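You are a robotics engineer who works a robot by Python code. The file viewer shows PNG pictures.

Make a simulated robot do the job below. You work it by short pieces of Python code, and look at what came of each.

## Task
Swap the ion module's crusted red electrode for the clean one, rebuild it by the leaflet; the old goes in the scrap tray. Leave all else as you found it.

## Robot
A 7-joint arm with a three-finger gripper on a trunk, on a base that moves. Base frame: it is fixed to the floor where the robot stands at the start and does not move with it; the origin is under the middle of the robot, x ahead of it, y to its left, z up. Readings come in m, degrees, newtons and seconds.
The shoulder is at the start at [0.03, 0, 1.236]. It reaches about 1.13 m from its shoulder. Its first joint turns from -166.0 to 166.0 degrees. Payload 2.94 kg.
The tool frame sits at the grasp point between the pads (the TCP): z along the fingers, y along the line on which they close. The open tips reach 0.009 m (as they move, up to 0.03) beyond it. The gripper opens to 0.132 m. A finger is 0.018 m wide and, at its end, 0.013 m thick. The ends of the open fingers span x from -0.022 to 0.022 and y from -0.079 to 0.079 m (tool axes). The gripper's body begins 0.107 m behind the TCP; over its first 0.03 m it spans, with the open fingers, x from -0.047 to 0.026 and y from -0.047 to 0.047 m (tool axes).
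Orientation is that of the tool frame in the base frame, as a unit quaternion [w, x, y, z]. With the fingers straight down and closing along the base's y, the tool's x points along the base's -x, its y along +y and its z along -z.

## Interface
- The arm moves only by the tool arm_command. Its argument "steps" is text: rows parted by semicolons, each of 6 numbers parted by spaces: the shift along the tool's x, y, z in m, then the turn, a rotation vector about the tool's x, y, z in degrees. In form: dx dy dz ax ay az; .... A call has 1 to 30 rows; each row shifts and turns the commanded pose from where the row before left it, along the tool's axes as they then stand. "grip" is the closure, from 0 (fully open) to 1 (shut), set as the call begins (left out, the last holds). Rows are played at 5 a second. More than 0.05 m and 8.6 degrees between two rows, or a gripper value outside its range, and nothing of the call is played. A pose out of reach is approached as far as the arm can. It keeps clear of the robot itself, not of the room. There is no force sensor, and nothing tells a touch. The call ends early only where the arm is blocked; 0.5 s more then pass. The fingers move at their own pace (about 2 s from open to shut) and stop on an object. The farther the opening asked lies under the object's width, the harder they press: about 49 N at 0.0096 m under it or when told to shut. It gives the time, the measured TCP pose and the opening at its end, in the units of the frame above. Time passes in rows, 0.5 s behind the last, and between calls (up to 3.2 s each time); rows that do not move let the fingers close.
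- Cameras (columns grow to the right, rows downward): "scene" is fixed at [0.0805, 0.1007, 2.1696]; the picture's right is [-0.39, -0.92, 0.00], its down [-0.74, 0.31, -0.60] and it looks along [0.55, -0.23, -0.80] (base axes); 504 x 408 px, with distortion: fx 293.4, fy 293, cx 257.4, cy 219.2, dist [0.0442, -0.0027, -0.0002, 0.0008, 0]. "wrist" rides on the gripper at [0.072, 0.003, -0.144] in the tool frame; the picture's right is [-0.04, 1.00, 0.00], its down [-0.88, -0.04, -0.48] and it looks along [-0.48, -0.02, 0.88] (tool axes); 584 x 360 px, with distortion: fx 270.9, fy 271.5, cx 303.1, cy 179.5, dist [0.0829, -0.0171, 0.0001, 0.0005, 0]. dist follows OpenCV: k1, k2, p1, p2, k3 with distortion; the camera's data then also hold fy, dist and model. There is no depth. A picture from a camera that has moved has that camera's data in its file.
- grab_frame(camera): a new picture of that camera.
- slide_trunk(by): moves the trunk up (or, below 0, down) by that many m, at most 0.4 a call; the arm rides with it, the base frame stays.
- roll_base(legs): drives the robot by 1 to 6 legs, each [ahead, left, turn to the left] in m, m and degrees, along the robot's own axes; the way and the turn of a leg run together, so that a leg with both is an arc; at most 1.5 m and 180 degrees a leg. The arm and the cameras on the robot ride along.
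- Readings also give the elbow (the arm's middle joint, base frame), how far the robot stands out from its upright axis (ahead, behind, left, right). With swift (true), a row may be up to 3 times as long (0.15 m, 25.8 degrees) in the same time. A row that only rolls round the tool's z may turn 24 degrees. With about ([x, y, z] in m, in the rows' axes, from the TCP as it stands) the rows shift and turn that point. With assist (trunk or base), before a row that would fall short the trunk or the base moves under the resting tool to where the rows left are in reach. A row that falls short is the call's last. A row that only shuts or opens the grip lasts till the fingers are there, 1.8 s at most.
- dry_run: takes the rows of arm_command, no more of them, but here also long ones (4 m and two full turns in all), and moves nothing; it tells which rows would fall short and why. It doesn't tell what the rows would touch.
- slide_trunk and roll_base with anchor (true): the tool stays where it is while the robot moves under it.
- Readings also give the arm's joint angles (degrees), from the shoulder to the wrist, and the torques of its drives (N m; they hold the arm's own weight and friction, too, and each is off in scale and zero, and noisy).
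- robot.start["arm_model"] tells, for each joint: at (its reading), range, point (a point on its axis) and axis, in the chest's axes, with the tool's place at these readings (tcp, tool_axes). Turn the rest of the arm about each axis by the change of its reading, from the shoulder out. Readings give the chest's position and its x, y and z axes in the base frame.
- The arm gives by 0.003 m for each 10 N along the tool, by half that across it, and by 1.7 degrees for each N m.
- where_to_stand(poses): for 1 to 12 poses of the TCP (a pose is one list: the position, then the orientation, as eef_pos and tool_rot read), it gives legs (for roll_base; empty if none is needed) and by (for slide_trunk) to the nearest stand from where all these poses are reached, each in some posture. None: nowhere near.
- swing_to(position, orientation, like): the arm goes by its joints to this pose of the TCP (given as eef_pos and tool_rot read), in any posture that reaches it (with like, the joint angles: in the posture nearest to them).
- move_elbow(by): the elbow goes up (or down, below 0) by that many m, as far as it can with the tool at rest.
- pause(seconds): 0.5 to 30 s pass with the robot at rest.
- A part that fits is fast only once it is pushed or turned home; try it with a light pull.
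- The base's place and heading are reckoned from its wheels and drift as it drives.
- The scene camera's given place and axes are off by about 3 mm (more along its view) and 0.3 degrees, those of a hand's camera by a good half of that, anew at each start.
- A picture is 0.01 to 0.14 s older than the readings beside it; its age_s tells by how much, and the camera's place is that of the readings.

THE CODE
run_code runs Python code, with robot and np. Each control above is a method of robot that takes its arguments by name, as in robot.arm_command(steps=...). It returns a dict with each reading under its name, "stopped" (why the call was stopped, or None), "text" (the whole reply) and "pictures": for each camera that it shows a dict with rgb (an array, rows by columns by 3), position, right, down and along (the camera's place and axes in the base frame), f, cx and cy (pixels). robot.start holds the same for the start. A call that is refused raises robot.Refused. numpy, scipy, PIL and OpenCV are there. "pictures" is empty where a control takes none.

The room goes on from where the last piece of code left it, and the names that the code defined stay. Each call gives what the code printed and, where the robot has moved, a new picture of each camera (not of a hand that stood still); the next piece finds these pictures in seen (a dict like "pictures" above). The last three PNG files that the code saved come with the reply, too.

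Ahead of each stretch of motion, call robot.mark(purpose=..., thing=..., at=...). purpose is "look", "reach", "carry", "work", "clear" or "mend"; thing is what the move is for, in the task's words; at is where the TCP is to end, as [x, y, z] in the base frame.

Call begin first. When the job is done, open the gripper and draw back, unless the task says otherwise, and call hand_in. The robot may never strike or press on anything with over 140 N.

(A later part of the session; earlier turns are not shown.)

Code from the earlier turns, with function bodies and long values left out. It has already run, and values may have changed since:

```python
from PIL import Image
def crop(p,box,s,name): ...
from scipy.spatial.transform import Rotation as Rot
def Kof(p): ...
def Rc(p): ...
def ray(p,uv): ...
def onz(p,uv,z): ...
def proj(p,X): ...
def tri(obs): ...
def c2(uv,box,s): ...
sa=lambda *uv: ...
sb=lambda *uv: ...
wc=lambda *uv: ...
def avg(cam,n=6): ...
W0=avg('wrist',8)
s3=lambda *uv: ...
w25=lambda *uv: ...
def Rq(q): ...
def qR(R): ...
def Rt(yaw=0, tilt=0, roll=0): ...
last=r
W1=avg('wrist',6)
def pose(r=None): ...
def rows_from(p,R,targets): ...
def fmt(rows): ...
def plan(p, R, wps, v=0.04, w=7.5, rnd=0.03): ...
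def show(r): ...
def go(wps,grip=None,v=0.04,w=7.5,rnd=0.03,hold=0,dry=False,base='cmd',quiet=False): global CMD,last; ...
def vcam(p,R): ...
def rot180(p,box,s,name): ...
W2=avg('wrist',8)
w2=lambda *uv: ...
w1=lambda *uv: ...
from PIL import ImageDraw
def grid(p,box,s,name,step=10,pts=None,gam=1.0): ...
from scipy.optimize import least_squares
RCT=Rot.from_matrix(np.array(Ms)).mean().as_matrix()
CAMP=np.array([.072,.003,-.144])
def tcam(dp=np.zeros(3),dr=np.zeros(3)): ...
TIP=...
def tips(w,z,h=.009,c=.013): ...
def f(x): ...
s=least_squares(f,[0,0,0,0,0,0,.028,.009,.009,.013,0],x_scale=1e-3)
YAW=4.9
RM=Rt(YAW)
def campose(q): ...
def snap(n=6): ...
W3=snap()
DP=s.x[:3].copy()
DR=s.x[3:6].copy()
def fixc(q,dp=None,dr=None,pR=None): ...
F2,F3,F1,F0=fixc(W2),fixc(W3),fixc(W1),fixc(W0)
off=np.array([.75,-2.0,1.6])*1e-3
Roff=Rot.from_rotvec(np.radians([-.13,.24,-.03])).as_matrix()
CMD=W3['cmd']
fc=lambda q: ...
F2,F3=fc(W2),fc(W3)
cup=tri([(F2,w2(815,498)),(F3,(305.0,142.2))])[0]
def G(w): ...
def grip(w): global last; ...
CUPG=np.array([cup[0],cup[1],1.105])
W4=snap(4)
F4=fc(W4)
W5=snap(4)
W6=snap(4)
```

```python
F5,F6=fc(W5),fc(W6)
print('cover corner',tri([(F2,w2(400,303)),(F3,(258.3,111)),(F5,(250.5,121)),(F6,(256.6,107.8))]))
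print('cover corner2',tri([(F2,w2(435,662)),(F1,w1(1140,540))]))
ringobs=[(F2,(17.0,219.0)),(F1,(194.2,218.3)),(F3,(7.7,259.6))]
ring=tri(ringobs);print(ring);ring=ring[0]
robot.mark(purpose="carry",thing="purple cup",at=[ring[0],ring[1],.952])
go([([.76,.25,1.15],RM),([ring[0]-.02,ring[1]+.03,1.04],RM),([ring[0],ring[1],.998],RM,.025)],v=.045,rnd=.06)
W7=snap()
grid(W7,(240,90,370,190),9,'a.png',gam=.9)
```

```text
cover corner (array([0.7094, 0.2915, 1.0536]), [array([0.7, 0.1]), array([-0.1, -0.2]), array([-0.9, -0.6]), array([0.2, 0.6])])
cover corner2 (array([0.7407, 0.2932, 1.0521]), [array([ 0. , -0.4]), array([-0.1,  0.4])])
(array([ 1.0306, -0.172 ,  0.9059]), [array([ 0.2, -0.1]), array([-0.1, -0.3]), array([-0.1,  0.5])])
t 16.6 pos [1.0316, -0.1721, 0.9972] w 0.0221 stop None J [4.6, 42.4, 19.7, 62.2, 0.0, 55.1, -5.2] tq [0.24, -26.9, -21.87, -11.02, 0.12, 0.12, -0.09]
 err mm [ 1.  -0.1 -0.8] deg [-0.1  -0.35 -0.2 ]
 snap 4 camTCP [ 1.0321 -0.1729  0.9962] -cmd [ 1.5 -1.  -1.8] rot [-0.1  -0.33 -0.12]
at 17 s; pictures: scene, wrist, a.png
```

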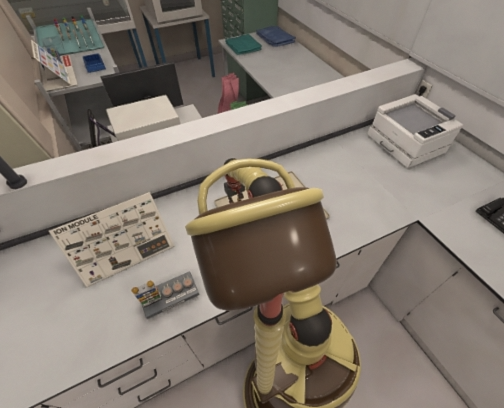

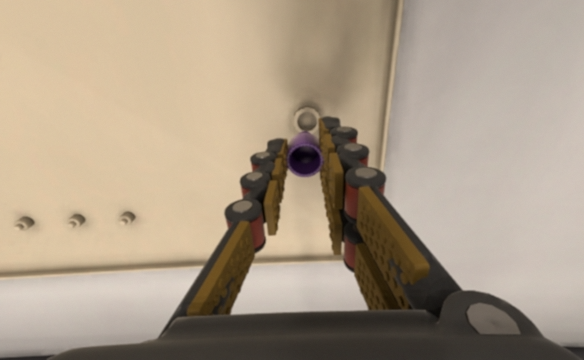

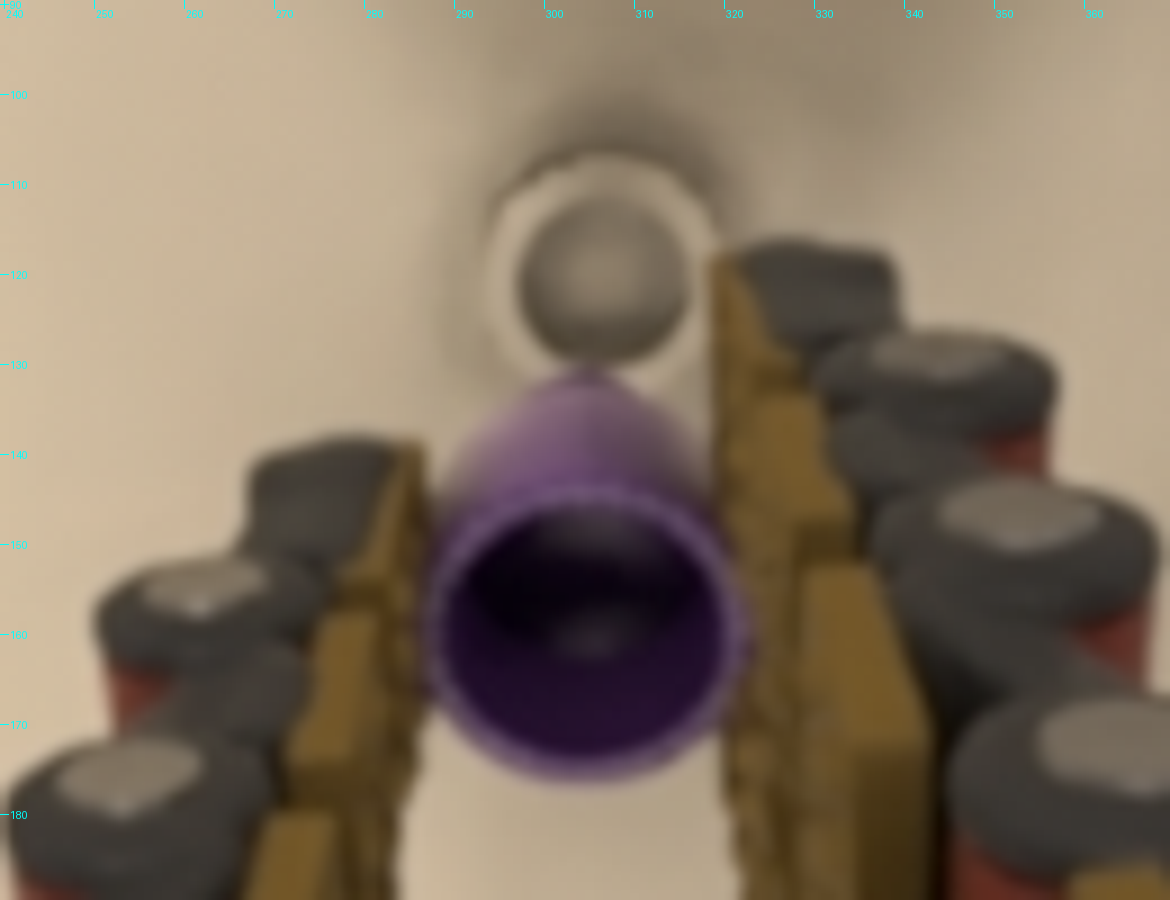

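```python
TC=tcam(DP,DR)
def best(q):
    # blend of the two noisy readings and the commanded pose
    p1,R1=q['pose'];p2,R2=campose(q);p3,R3=q['cmd']
    return (p1+p2+1.5*p3)/3.5,Rot.from_matrix(np.array([R1,R2,R3])).mean([1,1,.4]).as_matrix()
fb=lambda q:fixc(q,pR=best(q))
F7=fb(W7)
rr=tri([(fb(W2),(17.0,219.0)),(F1,(194.2,218.3)),(fb(W3),(7.7,259.6)),(F7,(306.6,120.8))]);print(rr)
p,R=best(W7);print(p)
for z in (.904,.906,.908):
    X=onz(F7,(306.6,120.8),z);print(z,X,R.T@(X-p),np.linalg.norm(onz(F7,(297,120.9),z)-onz(F7,(316.3,120.5),z)))
print('cup in tool',onz(TC,(304.6,159.8),.0135))
print('mat corner',tri([(F1,c2((1195,912),(0,90),5)),(fb(W2),w25(232,700))]))
print('pins',[onz(F7,uv,.905) for uv in [(127,218),(76,221),(24,223)]])
```

```text
(array([ 1.0291, -0.1701,  0.9079]), [array([-0.4,  0.1]), array([ 0.4, -0.3]), array([0. , 0.3]), array([-0.5,  0.1])])
[ 1.0313 -0.1723  0.9973]
0.904 [ 1.0302 -0.1696  0.904 ] [0.0014 0.0029 0.0933] 0.017038155362611194
0.906 [ 1.0296 -0.1697  0.906 ] [0.0019 0.0029 0.0912] 0.01689345516725979
0.908 [ 1.029  -0.1697  0.908 ] [0.0025 0.0029 0.0892] 0.016748754971908413
cup in tool [-0.0001  0.0007  0.0135]
mat corner (array([ 1.1847, -0.0942,  0.9034]), [array([-0. ,  0.1]), array([ 0. , -0.1])])
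pins [array([ 1.1409, -0.3513,  0.905 ]), array([ 1.1459, -0.4017,  0.905 ]), array([ 1.1495, -0.4515,  0.905 ])]
at 17 s; pictures: none, as the robot has not moved
```

```python
def circ(c,r,n=48):
    a=np.linspace(0,2*np.pi,n,endpoint=False);return np.array(c)+np.c_[r*np.cos(a),r*np.sin(a),0*a]
c=rr[0]
Fq=fb(W2)
grid(W2,(0,200,40,235),25,'a.png',pts=np.r_[proj(Fq,circ(c,.0084)),proj(Fq,circ(c,.0114)),proj(Fq,circ(c-[0,0,.006],.0114,24))])
grid(W1,(178,202,212,234),25,'b.png',pts=np.r_[proj(F1,circ(c,.0084)),proj(F1,circ(c,.0114)),proj(F1,circ(c-[0,0,.006],.0114,24))])
```

```text
at 17 s; pictures: a.png, b.png
```

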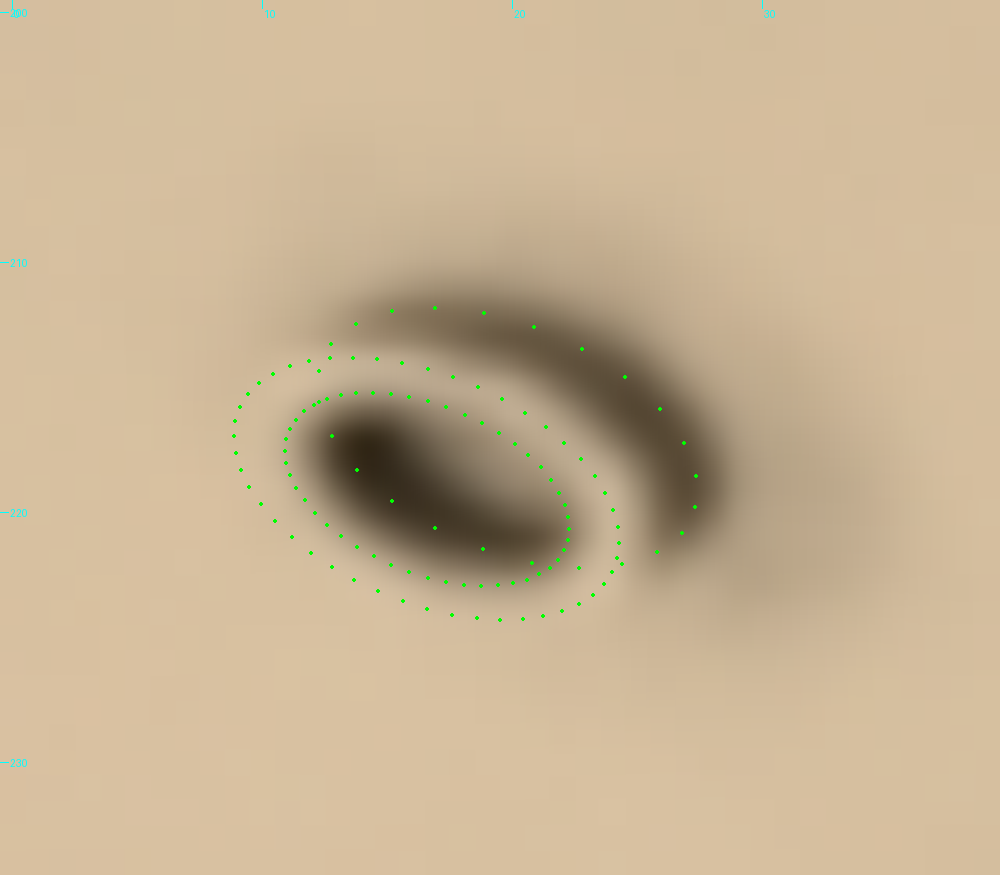

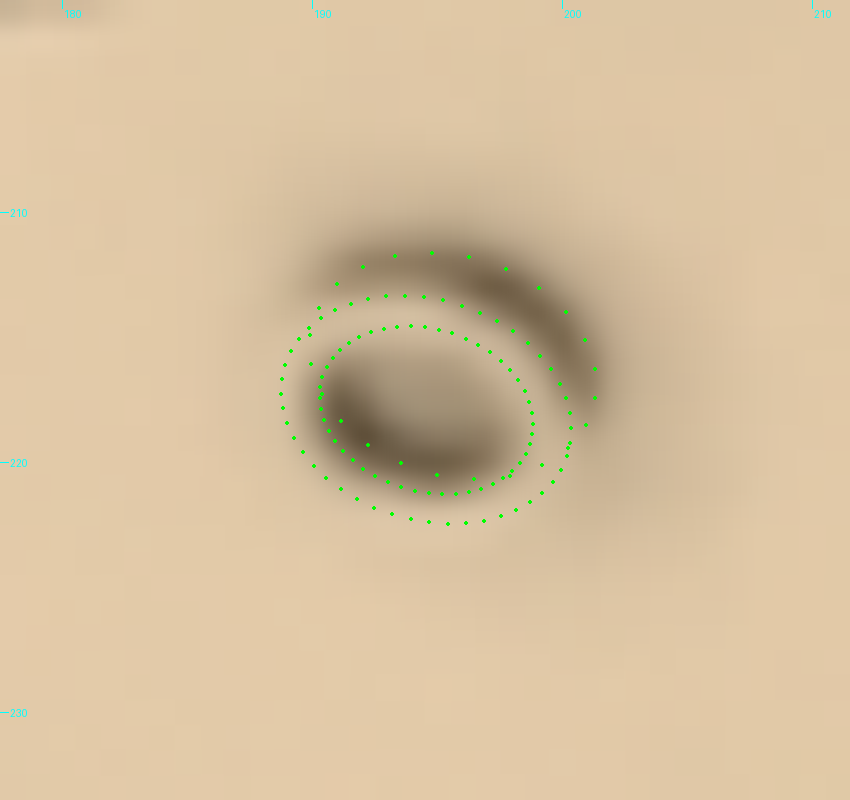

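```python
CUPP=CMD[0]+RM@np.array([.0023,.0022,0]);CUPP[2]=.9535
go([(CUPP+[0,0,.018],RM,.02),(CUPP,RM,.007)],rnd=.005)
W8=snap(4)
grid(W8,(240,90,370,190),9,'a.png',gam=.9)
```

```text
t 17.8 pos [1.0287, -0.1696, 0.954] w 0.0221 stop None J [4.4, 44.8, 21.2, 61.8, 0.0, 51.5, -5.0] tq [-0.19, -25.1, -20.25, -10.33, -0.05, 0.08, -0.1]
 err mm [0.6 0.4 0.5] deg [-0.09 -0.46 -0.2 ]
 snap 5 camTCP [ 1.029  -0.1709  0.9539] -cmd [ 0.9 -0.9  0.4] rot [-0.1  -0.33 -0.  ]
at 18 s; pictures: scene, wrist, a.png
```

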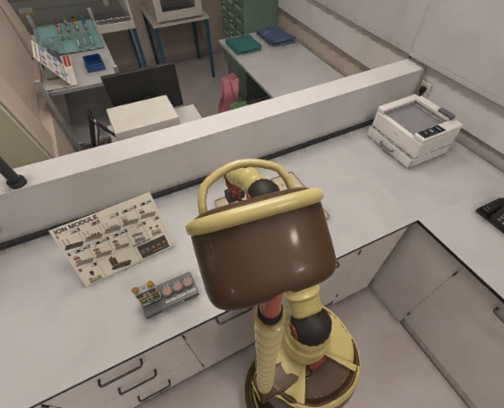

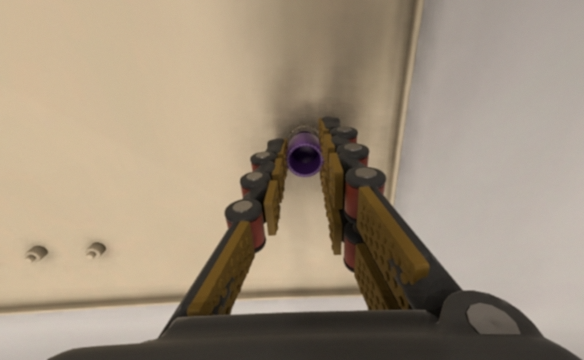

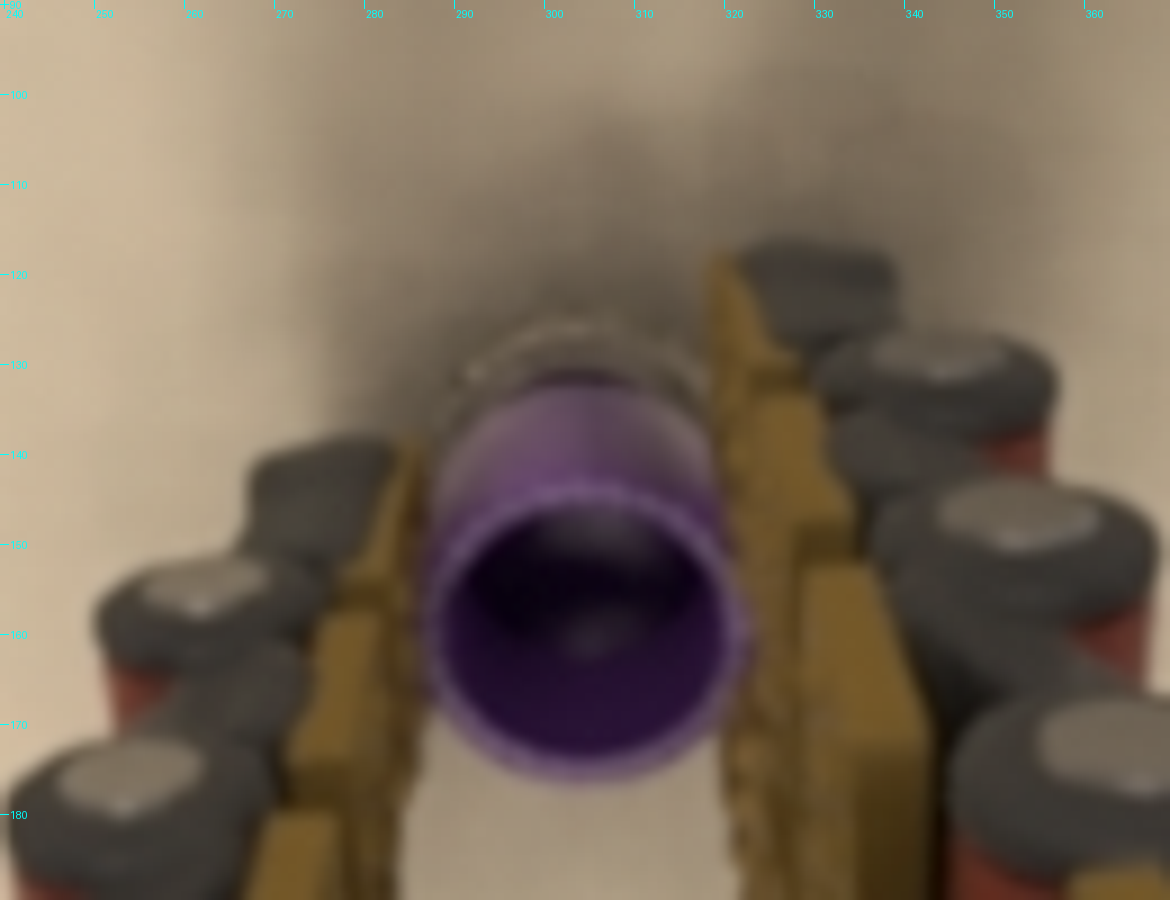

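```python
robot.mark(purpose="clear",thing="purple cup",at=list(CUPP+[0,0,.04]))
grip(.04)
W9=snap(4)
grid(W9,(240,90,370,190),9,'a.png',gam=.9)
print('rim',onz(TC,(304.6,159.8),.0135))
grid(W0,(375,215,465,275),14,'b.png');grid(W1,(520,45,584,100),16,'c.png')
F6=fb(W6)
for z in (1.058,1.06,1.062,1.064):print(z,onz(F6,(303.5,127.6),z))
print(onz(F6,(266.5,133),1.0715))
```

```text
t 19.6 pos [1.0286, -0.1696, 0.9545] w 0.0397 stop None J [4.4, 44.7, 21.2, 61.9, -0.1, 51.5, -5.0] tq [0.36, -26.17, -22.01, -10.82, 0.07, 0.22, -0.07]
 snap 6 camTCP [ 1.0289 -0.1709  0.9544] -cmd [ 0.8 -0.9  0.9] rot [-0.13 -0.33 -0.  ]
rim [-0.0001  0.0007  0.0135]
1.058 [0.7232 0.3309 1.058 ]
1.06 [0.7225 0.3309 1.06  ]
1.062 [0.7219 0.3308 1.062 ]
1.064 [0.7212 0.3308 1.064 ]
[0.7246 0.3011 1.0715]
at 20 s; pictures: scene, wrist, a.png, b.png, c.png
```

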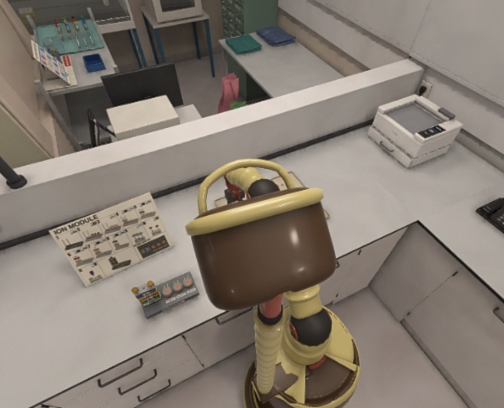

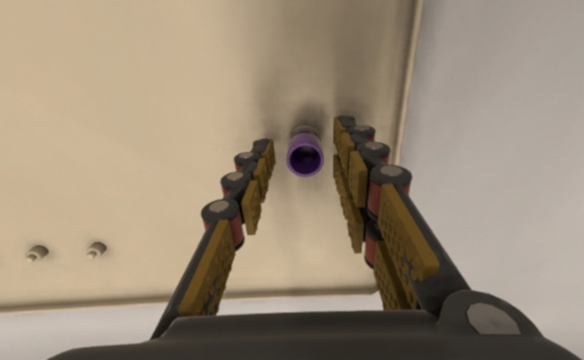

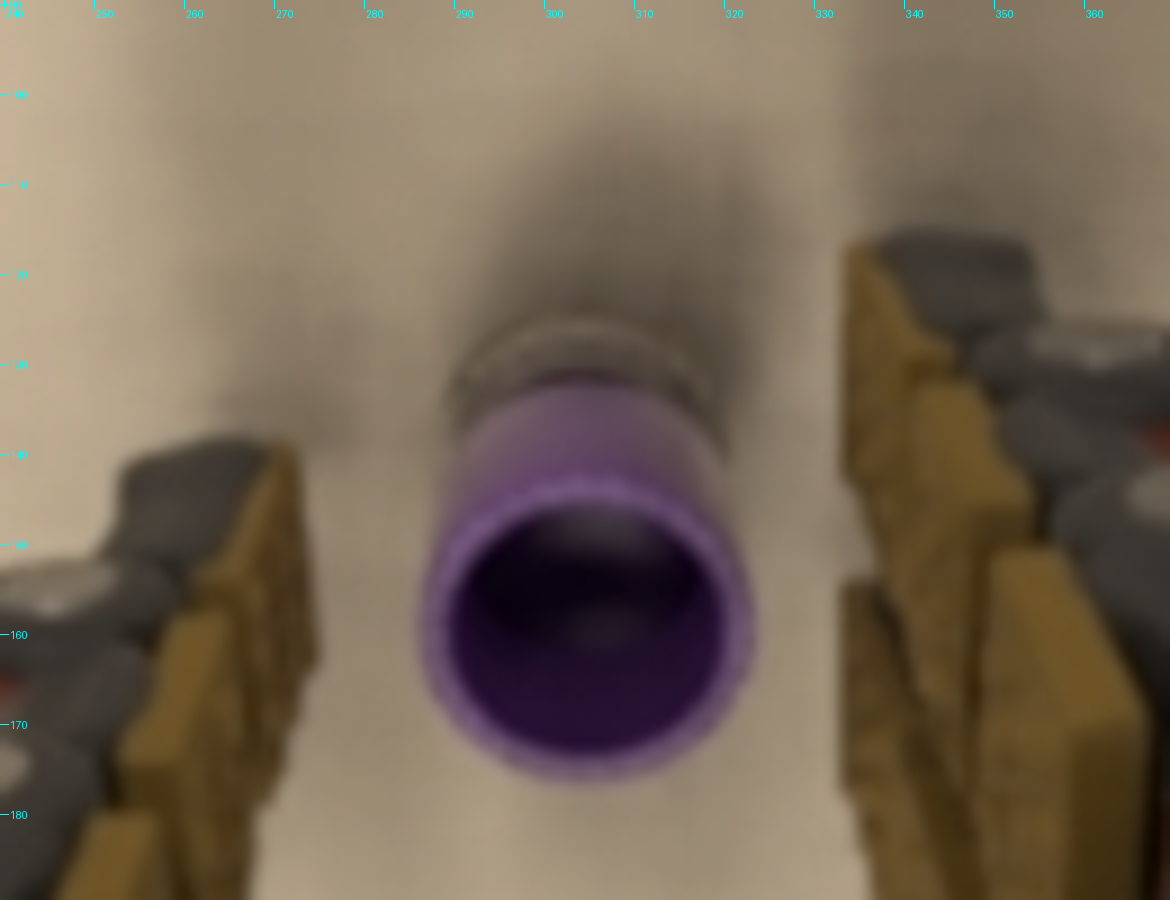

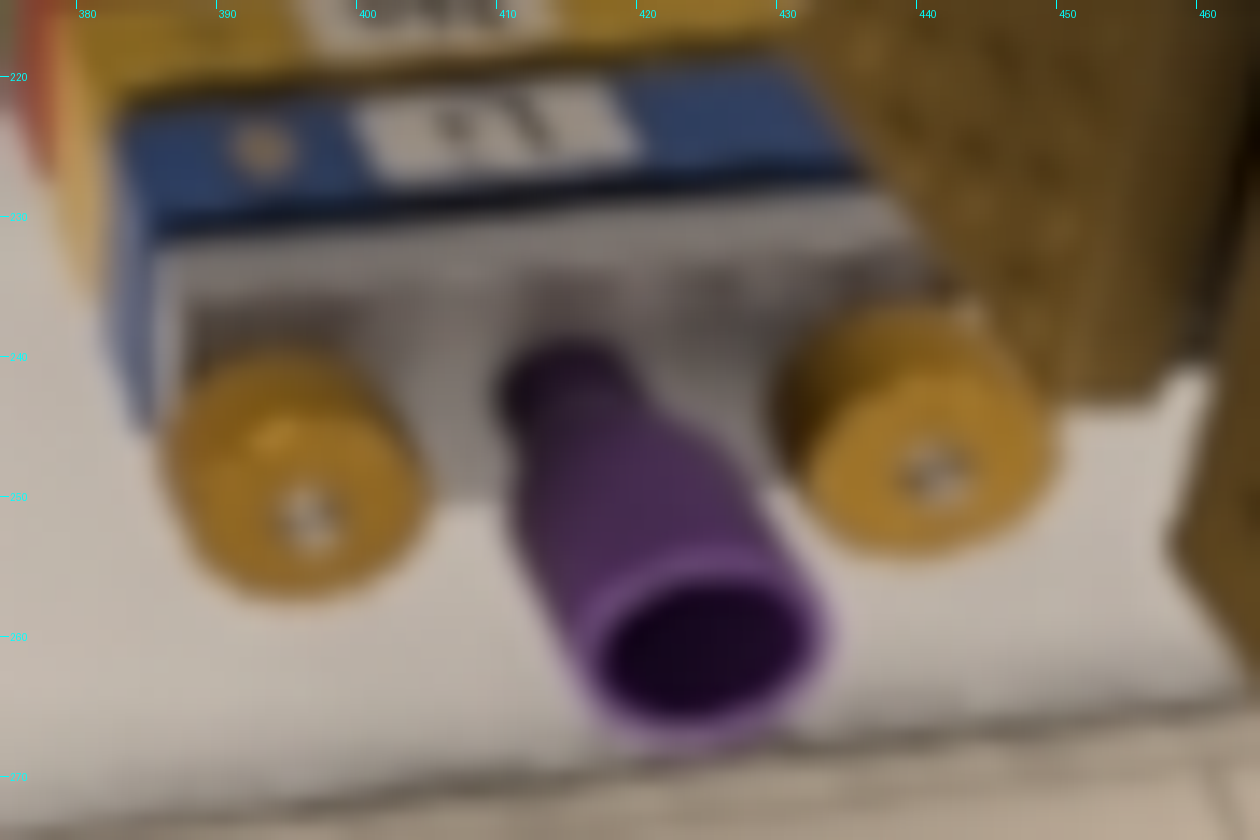

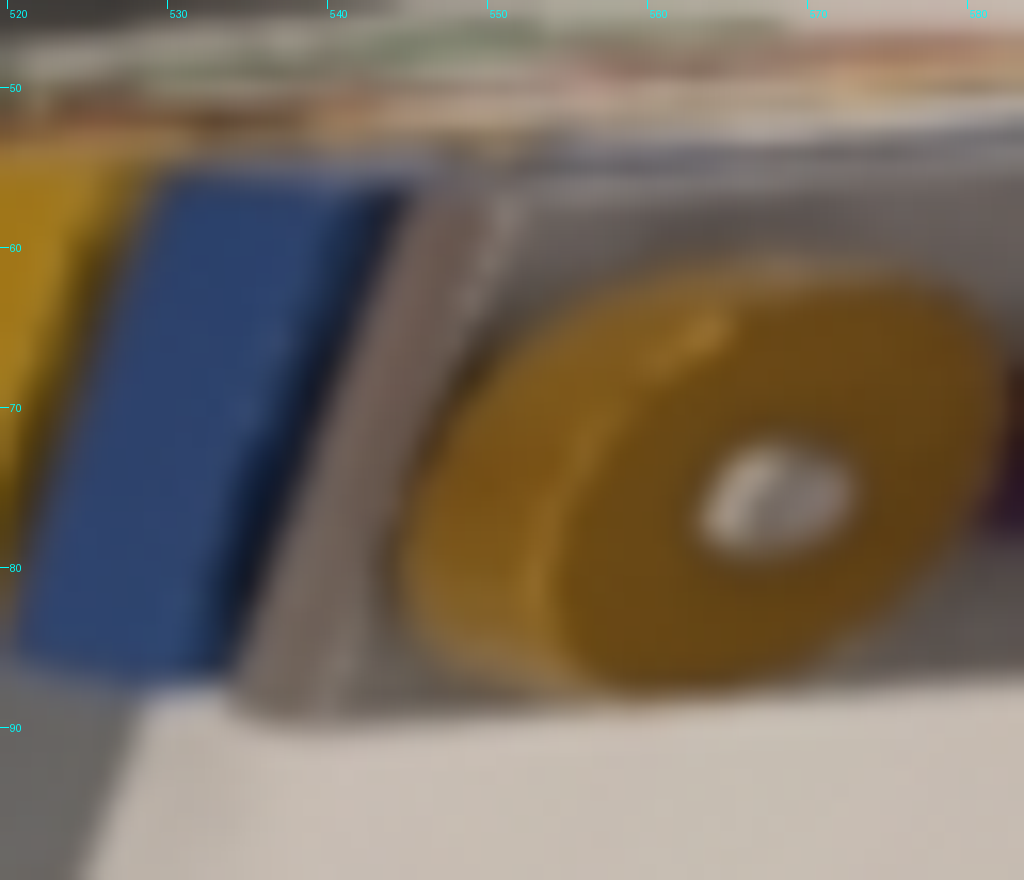

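```python
rod=tri([(F1,(569.6,75.6)),(fb(W2),w2(491,499)),(fb(W3),(267.8,135.6)),(fb(W6),(266.5,133)),(fb(W5),(261.1,150.2))]);print(rod);rod=rod[0]
pts=np.r_[proj(F1,circ(rod,.002,12)),proj(F1,circ(rod-[0,0,.003],.012)),proj(F1,circ(rod-[0,0,.015],.012))]
grid(W1,(520,45,584,100),16,'c.png',pts=pts)
for z in np.arange(1.05,1.075,.003):print(round(z,3),proj(F1,[rod[0],rod[1],z]))
def vplane(q,uv,P,n):
    o,d=ray(q,uv);return o+d*np.dot(P-o,n)/np.dot(d,n)
ey=np.array([-np.sin(np.radians(YAW)),np.cos(np.radians(YAW)),0]);ex=np.array([ey[1],-ey[0],0]);ez=np.array([0,0,1.])
for nm,uv in [('cover top',(546,71)),('cover bot',(539.2,71)),('blue top',(536.5,71)),('blue bot',(525,71))]:
    print(nm,vplane(F1,uv,rod-ey*.009,ey))
grid(W1,(470,40,560,100),14,'b.png')
```

```text
(array([0.7249, 0.3008, 1.0699]), [array([0.2, 0.6]), array([-0.3,  0.4]), array([ 0. , -0.1]), array([-0. , -0.2]), array([ 0., -1.])])
1.05 [[553.0329  73.5544]]
1.053 [[555.4274  73.9328]]
1.056 [[557.8685  74.3186]]
1.059 [[560.3574  74.7119]]
1.062 [[562.8957  75.1129]]
1.065 [[565.4847  75.522 ]]
1.068 [[568.1259  75.9395]]
1.071 [[570.8209  76.3655]]
1.074 [[573.5712  76.8003]]
cover top [0.7223 0.2916 1.0516]
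cover bot [0.7233 0.2917 1.0431]
blue top [0.7237 0.2917 1.0395]
blue bot [0.7255 0.2919 1.0235]
at 20 s; pictures: c.png, b.png
```

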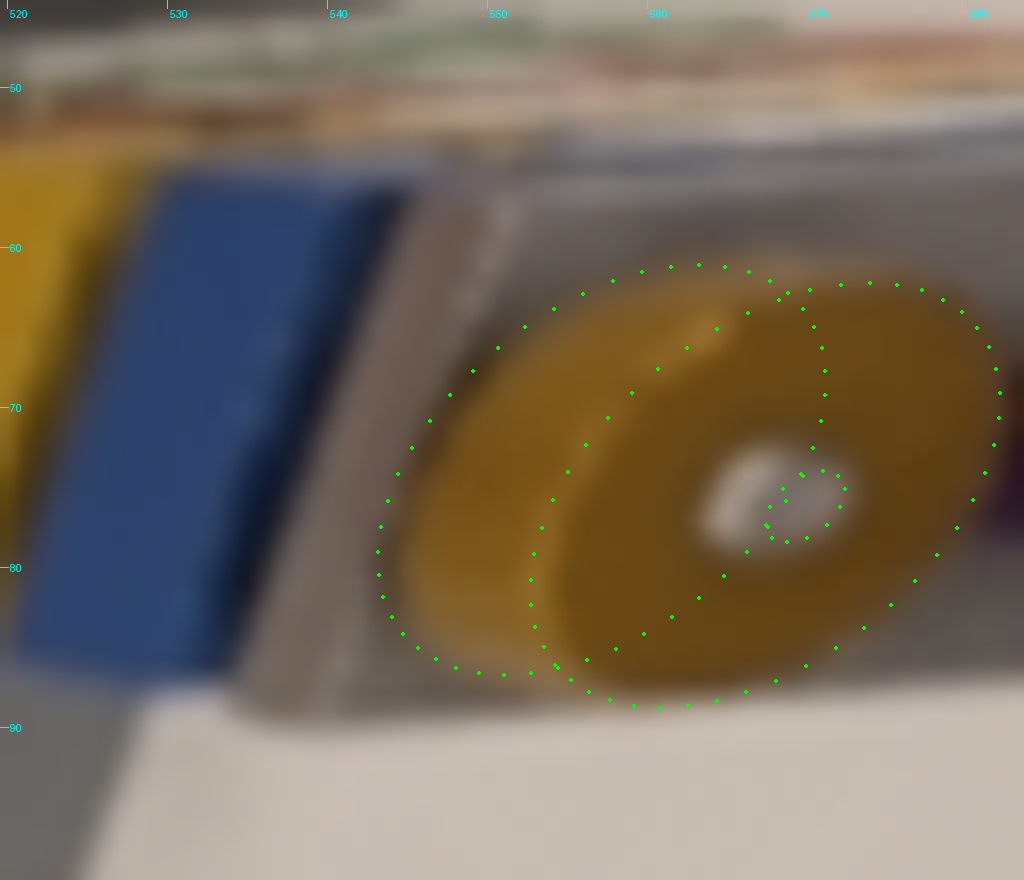

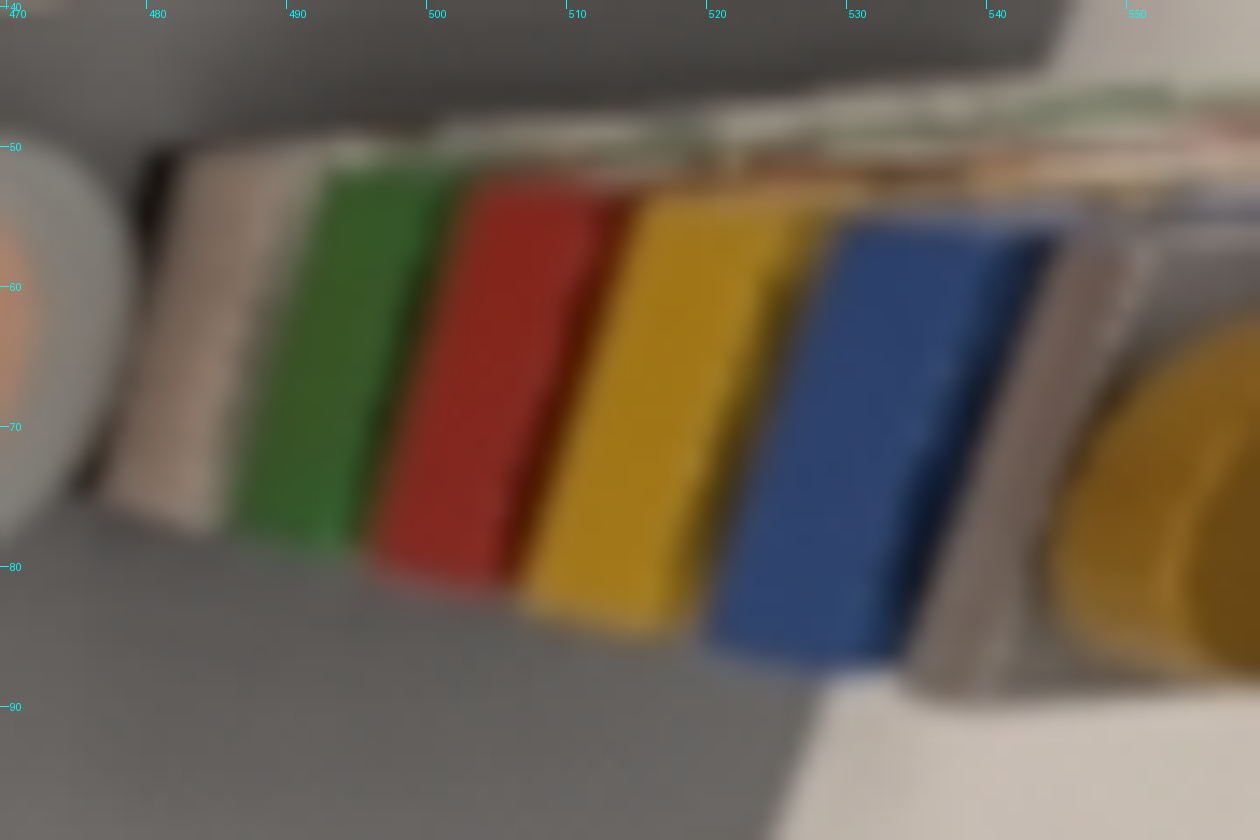

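```python
def tipz(uvs,w):
    f=lambda x:(proj(TC,tips(w+.0008,x[0],.0088,.013)[[0,2]])-uvs).ravel()
    s_=least_squares(f,[.028],x_scale=1e-3);return s_.x,s_.fun
print(tipz([(286.3,138.7),(319.0,117.8)],.0221),tipz([(272.6,139.0),(333.6,116.6)],.0397))
RODR=np.array([.7246,.3010,1.0705]);RODL=RODR+.06*ey
go([(CUPP+[0,0,.04],RM,.025)],quiet=True) if False else None
robot.mark(purpose="reach",thing="right nut",at=[RODR[0],RODR[1],1.091])
wp=[(CUPP+[0,0,.05],RM,.03),([.93,.0,1.10],Rt(-45)),([RODR[0]+.01,RODR[1]-.03,1.14],Rt(-110)),([RODR[0],RODR[1],1.128],Rt(-118),.02)]
go(wp,dry=True,v=.045,w=8.3,rnd=.04)
go(wp,v=.045,w=8.3,rnd=.04)
W10=snap()
grid(W10,(220,70,400,200),7,'a.png',gam=.8)
```

```text
(array([0.0289]), array([-0.7008, -0.0517,  0.7977, -0.2269])) (array([0.0295]), array([-0.1401, -0.0746, -0.0461,  0.0581]))
18 every row is in reach
t 23.7 pos [0.7226, 0.3003, 1.1276] w 0.0397 stop None J [-43.0, 20.0, 22.3, 79.7, -0.2, 57.7, 165.3] tq [0.32, -20.96, -20.34, -11.24, -0.19, 0.17, 0.0]
 err mm [-2.  -0.7 -0.4] deg [ 0.02 -0.26  0.01]
 snap 7 camTCP [0.7242 0.2991 1.1287] -cmd [-0.4 -1.9  0.7] rot [-0.04 -0.08  0.11]
at 24 s; pictures: scene, wrist, a.png
```

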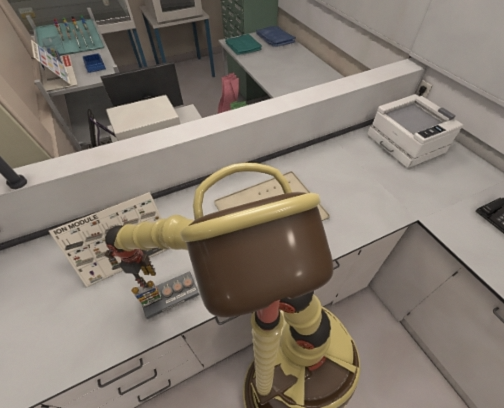

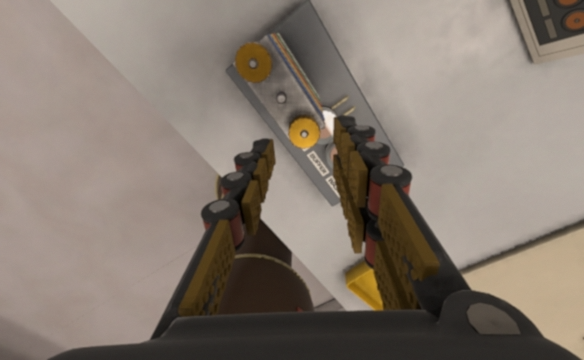

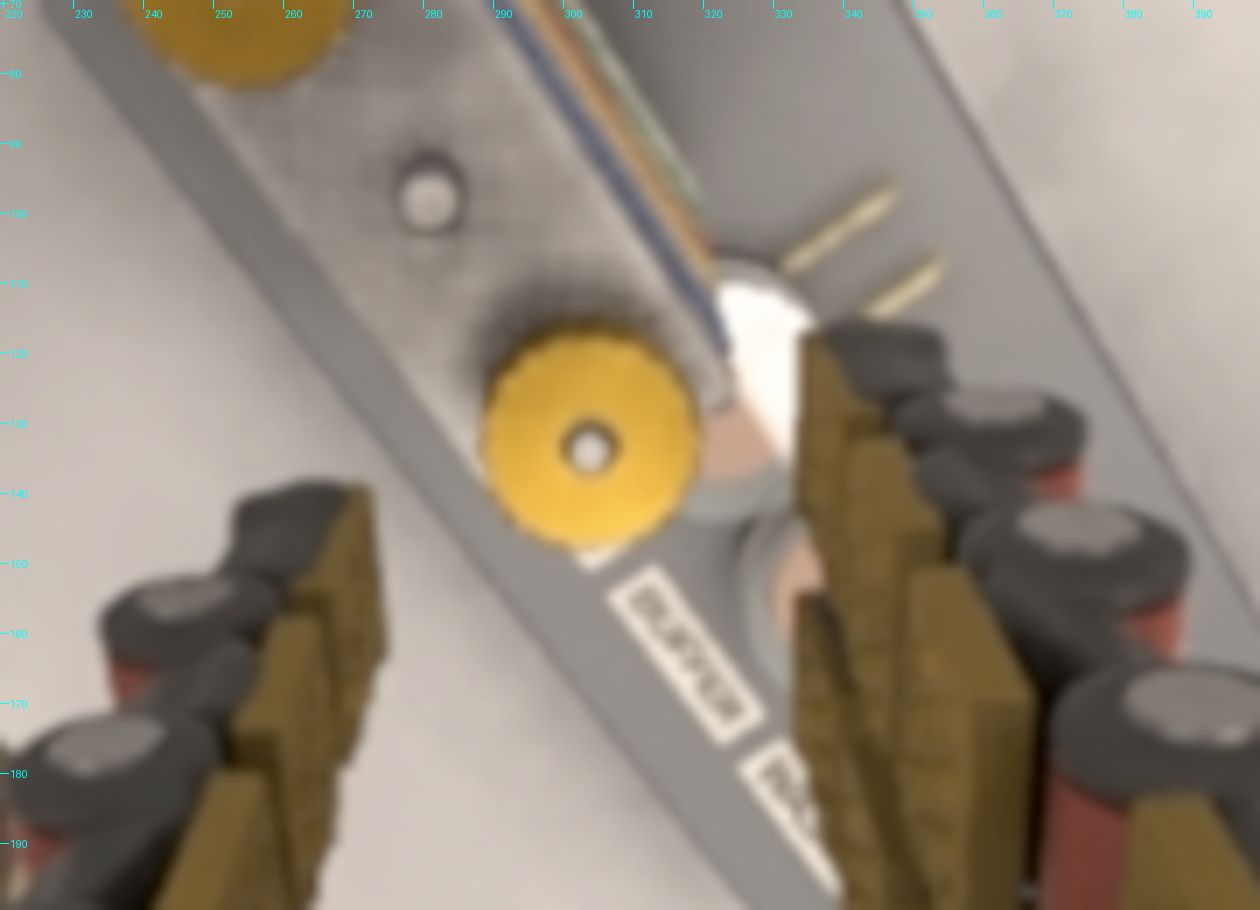

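```python
from scipy import ndimage as ndi
def blob(q,uv,r=2.6,sign=1,ch=None,it=6):
    a=q['rgb'].astype(float); g=a.mean(2) if ch is None else a@np.array(ch,float)
    uv=np.array(uv,float); t=np.arange(-r,r+.01,.25);X,Y=np.meshgrid(t,t);m=X**2+Y**2<=r*r
    for i in range(it):
        v=sign*ndi.map_coordinates(g,[uv[1]+Y,uv[0]+X],order=3,prefilter=False,mode='nearest')
        lo,hi=v[m].min(),v[m].max();w=np.clip(v-(lo+.45*(hi-lo)),0,None)*m
        uv=uv+[(w*X).sum()/w.sum(),(w*Y).sum()/w.sum()]
    return uv
def sheet(items,name,h=8,s=12,cols=8):
    # items: (q,uv,label)
    n=len(items);rows=-(-n//cols);S_=(2*h+1)*s;im=Image.new('RGB',(cols*S_,rows*S_));d=ImageDraw.Draw(im)
    for i,(q,uv,l) in enumerate(items):
        u,v=int(round(uv[0])),int(round(uv[1]));t=Image.fromarray(q['rgb']).crop((u-h,v-h,u+h+1,v+h+1)).resize((S_,S_),Image.BICUBIC)
        x0,y0=(i%cols)*S_,(i//cols)*S_;im.paste(t,(x0,y0));x=x0+(uv[0]-u+h+.5)*s-.5;y=y0+(uv[1]-v+h+.5)*s-.5
        d.ellipse([x-2,y-2,x+2,y+2],fill=(0,255,0));d.text((x0+3,y0+3),l,fill=(0,255,255))
    im.save(name)
W1['pose']=campose(W1);W1['cmd']=campose(W1)
V={'1':W1,'2':W2,'3':W3,'4':W4,'5':W5,'6':W6,'10':W10}
p_w=tri([(fb(W2),w25(440,127)),(F1,w1(246,430))])[0];p_s=tri([(fb(W3),(247.2,102.3)),(F1,w1(659,398))])[0]
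PT={'rodR':RODR.copy(),'rodL':RODL.copy(),'nip':(RODR+RODL)/2-[0,0,.01],'pw':p_w,'pb':(p_w+p_s)/2,'ps':p_s}
vis={'1':['pw','pb','ps'],'2':['rodR','rodL','pw'],'3':['rodR','pw','pb','ps'],'4':['pw','pb','ps'],'5':['pw','pb','ps'],'6':['rodR','nip','pw','pb','ps'],'10':['rodR','rodL','nip']}
OBS={};its=[]
for k,ns in vis.items():
    OBS[k]={}
    for n in ns:
        uv=blob(V[k],proj(fb(V[k]),PT[n])[0],r=4.2 if n=='nip' else 2.8,ch=[0,.3,.7] );OBS[k][n]=uv;its.append((V[k],uv,k+n))
sheet(its,'a.png',cols=7)
```

```text
at 24 s; pictures: a.png
```

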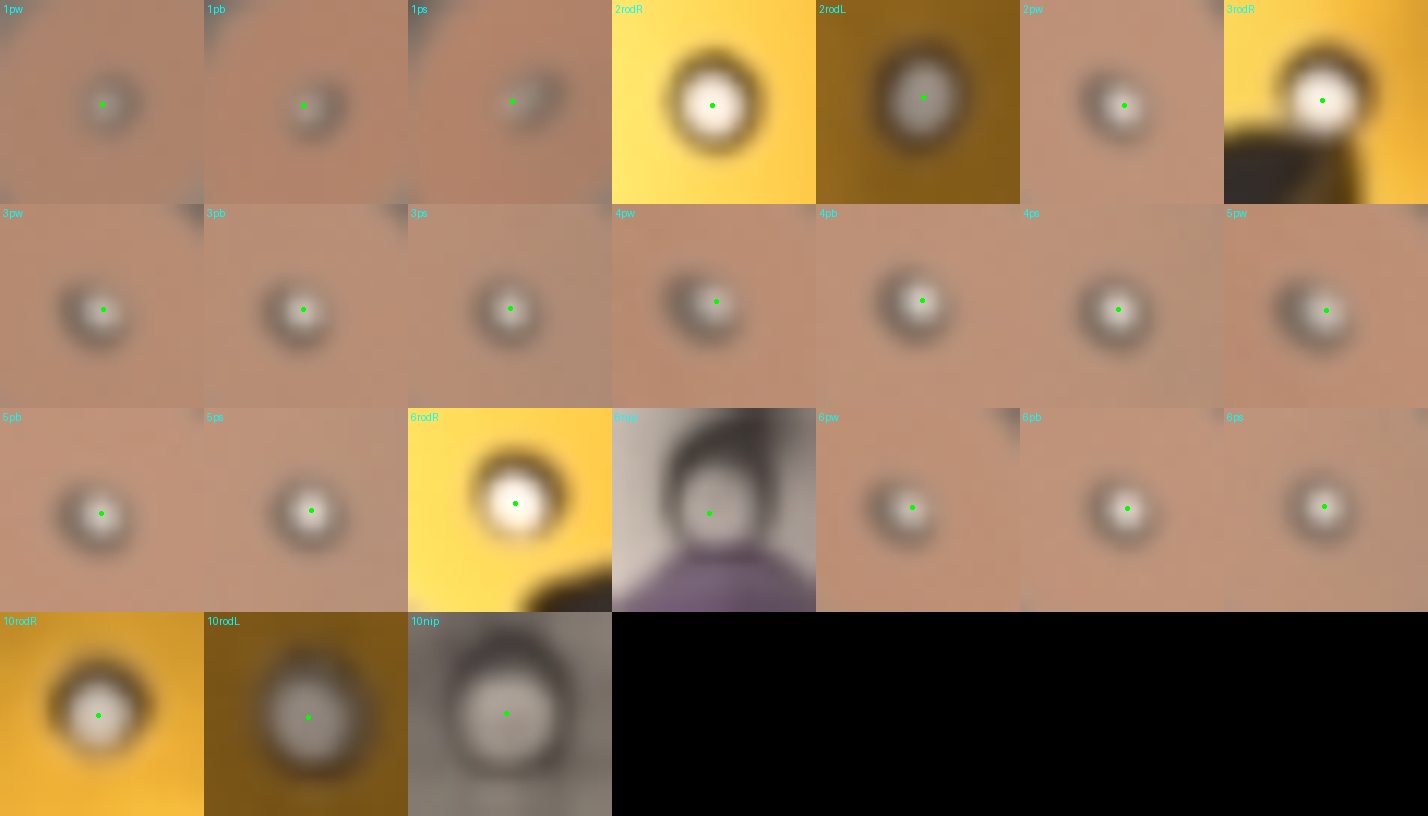

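```python
def disc(q,X,r,chan,th=None,n=60,rng=.25,sign=1):
    # fit horizontal circle of radius r around X to edges; returns the picture place of its centre and the radius
    F=fb(q) if 'pose' in q else q
    g=q['rgb'].astype(float)@np.array(chan,float);X=np.array(X,float)
    for it in range(3):
        P=[];Wt=[]
        for a in np.linspace(0,2*np.pi,n,endpoint=False):
            rs=r*np.linspace(1-rng,1+rng,41);uv=proj(F,X+np.c_[rs*np.cos(a),rs*np.sin(a),0*rs])
            v=ndi.map_coordinates(g,[uv[:,1],uv[:,0]],order=1,mode='nearest');d=-sign*ndi.gaussian_filter1d(v,2,order=1)
            i=np.argmax(d[3:-3])+3;w=np.clip(d-.6*d[i],0,None)*(abs(np.arange(41)-i)<9)
            if d[i]<=0: continue
            rr_=(w*rs).sum()/w.sum();P.append([X[0]+rr_*np.cos(a),X[1]+rr_*np.sin(a)]);Wt.append(d[i])
        P=np.array(P);Wt=np.array(Wt);k=Wt>.4*np.percentile(Wt,75);P=P[k]
        s_=least_squares(lambda x:(np.linalg.norm(P-x[:2],axis=1)-x[2])/.0002,[X[0],X[1],r],loss='cauchy',x_scale=1e-3)
        X=np.array([s_.x[0],s_.x[1],X[2]]);r=s_.x[2]
    return proj(F,X)[0],r,X
for k in vis:
    for n in ('pw','pb','ps'):
        if n in OBS[k]:
            uv,r_,_=disc(V[k],PT[n],.0128,[1,0,-1]);print(k,n,uv-OBS[k][n],round(r_*1e3,2));OBS[k][n]=uv
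OBS['1']['rodR']=np.array([569.6,75.6]);OBS['6']['nip']=np.array([303.5,127.6]);OBS['5']['rodR']=np.array([261.1,150.2])
def BA(verbose=True):
    global DP,DR,TC,PT,POSE
    ks=list(OBS);ns=sorted({n for k in ks for n in OBS[k]});B={k:best(V[k]) for k in ks}
    def un(x):
        return x[:3],x[3:6],{k:(B[k][0]+x[6+6*i:9+6*i],Rot.from_rotvec(x[9+6*i:12+6*i]).as_matrix()@B[k][1]) for i,k in enumerate(ks)},dict(zip(ns,x[6+6*len(ks):].reshape(-1,3)))
    def f(x,pr=False):
        dp,dr,ps,pt=un(x);r=[]
        for k in ks:
            e=proj(fixc(V[k],dp,dr,ps[k]),[pt[n] for n in OBS[k]])-np.array(list(OBS[k].values()));r+=list(e.ravel()/.25)
            if pr and abs(e).max()>.5:print(k,dict(zip(OBS[k],e.round(1).tolist())))
        for i,k in enumerate(ks):
            r+=list(x[6+6*i:9+6*i]/(.001 if k=='1' else .0005))+list(x[9+6*i:12+6*i]/.0018)
        c=tcam(dp,dr)
        for w,z in ((.0496,.0291),(.1321,.0087)): r+=list((proj(c,tips(w+.0008,z,.0088,.013))-TIP[w]).ravel()/1.0)
        r+=list(dp/.002)+list(dr/.004)
        return np.array(r)
    x0=np.r_[DP,DR,np.zeros(6*len(ks)),np.ravel([PT[n] for n in ns])]
    s_=least_squares(f,x0,x_scale=1e-3,loss='soft_l1',f_scale=2);f(s_.x,verbose)
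    DP,DR,POSE,pt=un(s_.x);PT.update(pt);TC=tcam(DP,DR)
    if verbose:
        print('dp',DP*1e3,'dr',np.degrees(DR))
        for n in ns:print(n,PT[n])
        for k in ks:print(k,'true-cmd',np.round((POSE[k][0]-V[k]['cmd'][0])*1e3,1),np.round(np.degrees(Rot.from_matrix(POSE[k][1]@V[k]['cmd'][1].T).as_rotvec()),2))
BA()
d=PT['rodL']-PT['rodR'];print(np.linalg.norm(d),np.degrees(np.arctan2(-d[0],d[1])))
p,R=POSE['10'];print('rod in tool',R.T@(PT['rodR']-p),'rod-tcp',PT['rodR']-p)
```

```text
1 pw [ 0.5575 -0.0728] 15.37
1 pb [0.9777 0.3944] 15.43
1 ps [ 1.6975 -0.1209] 15.38
2 pw [-0.6918  0.1296] 15.53
3 pw [-0.7847  0.3845] 15.52
3 pb [-0.5242  0.3771] 15.55
3 ps [-0.2807  0.2675] 15.45
4 pw [-1.0597  0.4993] 15.55
4 pb [-0.6478  0.4379] 15.58
4 ps [-0.2781  0.3523] 15.57
5 pw [-1.0679  0.5377] 15.53
5 pb [-0.59    0.3797] 15.58
5 ps [-0.2223  0.3783] 15.58
6 pw [-0.8013  0.384 ] 15.58
6 pb [-0.4918  0.3434] 15.62
6 ps [-0.261   0.3541] 15.55
dp [-1.7466 -0.2187  1.6338] dr [-0.0795 -0.1025  0.1084]
nip [0.7226 0.331  1.0595]
pb [0.7321 0.2148 0.9456]
ps [0.7283 0.2613 0.946 ]
pw [0.736  0.1683 0.9454]
rodL [0.7201 0.361  1.0699]
rodR [0.7251 0.301  1.0707]
1 true-cmd [0.4 0.3 0.3] [ 0.02  0.03 -0.04]
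2 true-cmd [ 0.2 -0.1 -0.1] [ 0.01 -0.05 -0.03]
3 true-cmd [-0.  -0.   0.3] [-0.08 -0.05  0.03]
4 true-cmd [-0.5 -0.4  0.2] [ 0.14  0.1  -0.07]
5 true-cmd [-0.  -0.6 -0. ] [-0.1  -0.19 -0.02]
6 true-cmd [ 0.  -0.1 -0.3] [-0.16 -0.2   0.03]
10 true-cmd [-0.7 -1.   0.1] [-0.02 -0.14  0.04]
0.06015724255990053 4.769468513909015
rod in tool [0.0015 0.0004 0.0574] rod-tcp [ 0.0012  0.0011 -0.0574]
at 24 s; pictures: none, as the robot has not moved
```

```python
AXR=CMD[0][:2]+(PT['rodR']-POSE['10'][0])[:2]   # rod axis in commanded coordinates
print(AXR)
def onax(ax,yaw,z,oy=.0005):
    R=Rt(yaw);return (np.r_[ax,z]-R[:,1]*oy,R)
go([onax(AXR,-118,1.105)+(.02,),onax(AXR,-118,1.0903)+(.008,)],rnd=.005)
W11=snap(4)
grip(0)
W12=snap(4)
grid(W11,(220,70,400,200),7,'a.png',gam=.8);grid(W12,(220,70,400,200),7,'b.png',gam=.8)
```

```text
[0.7258 0.3021]
t 25.0 pos [0.7236, 0.3014, 1.091] w 0.0397 stop None J [-43.0, 21.7, 23.9, 79.9, -0.1, 54.0, 165.2] tq [0.28, -21.78, -20.42, -11.23, -0.06, 0.22, -0.04]
 err mm [-1.8 -0.9  0.7] deg [-0.04 -0.16  0.16]
 snap 8 camTCP [0.7247 0.3013 1.0902] -cmd [-0.6 -1.  -0.1] rot [-0.02 -0.1   0.13]
t 26.2 pos [0.7236, 0.3011, 1.091] w 0.0234 stop None J [-42.9, 21.8, 23.9, 79.9, 0.0, 54.1, 165.2] tq [1.65, -21.71, -20.83, -11.34, -0.51, -0.05, -0.07]
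 snap 9 camTCP [0.7249 0.3007 1.0898] -cmd [-0.5 -1.6 -0.5] rot [-0.1   0.06  0.1 ]
at 26 s; pictures: scene, wrist, a.png, b.png
```

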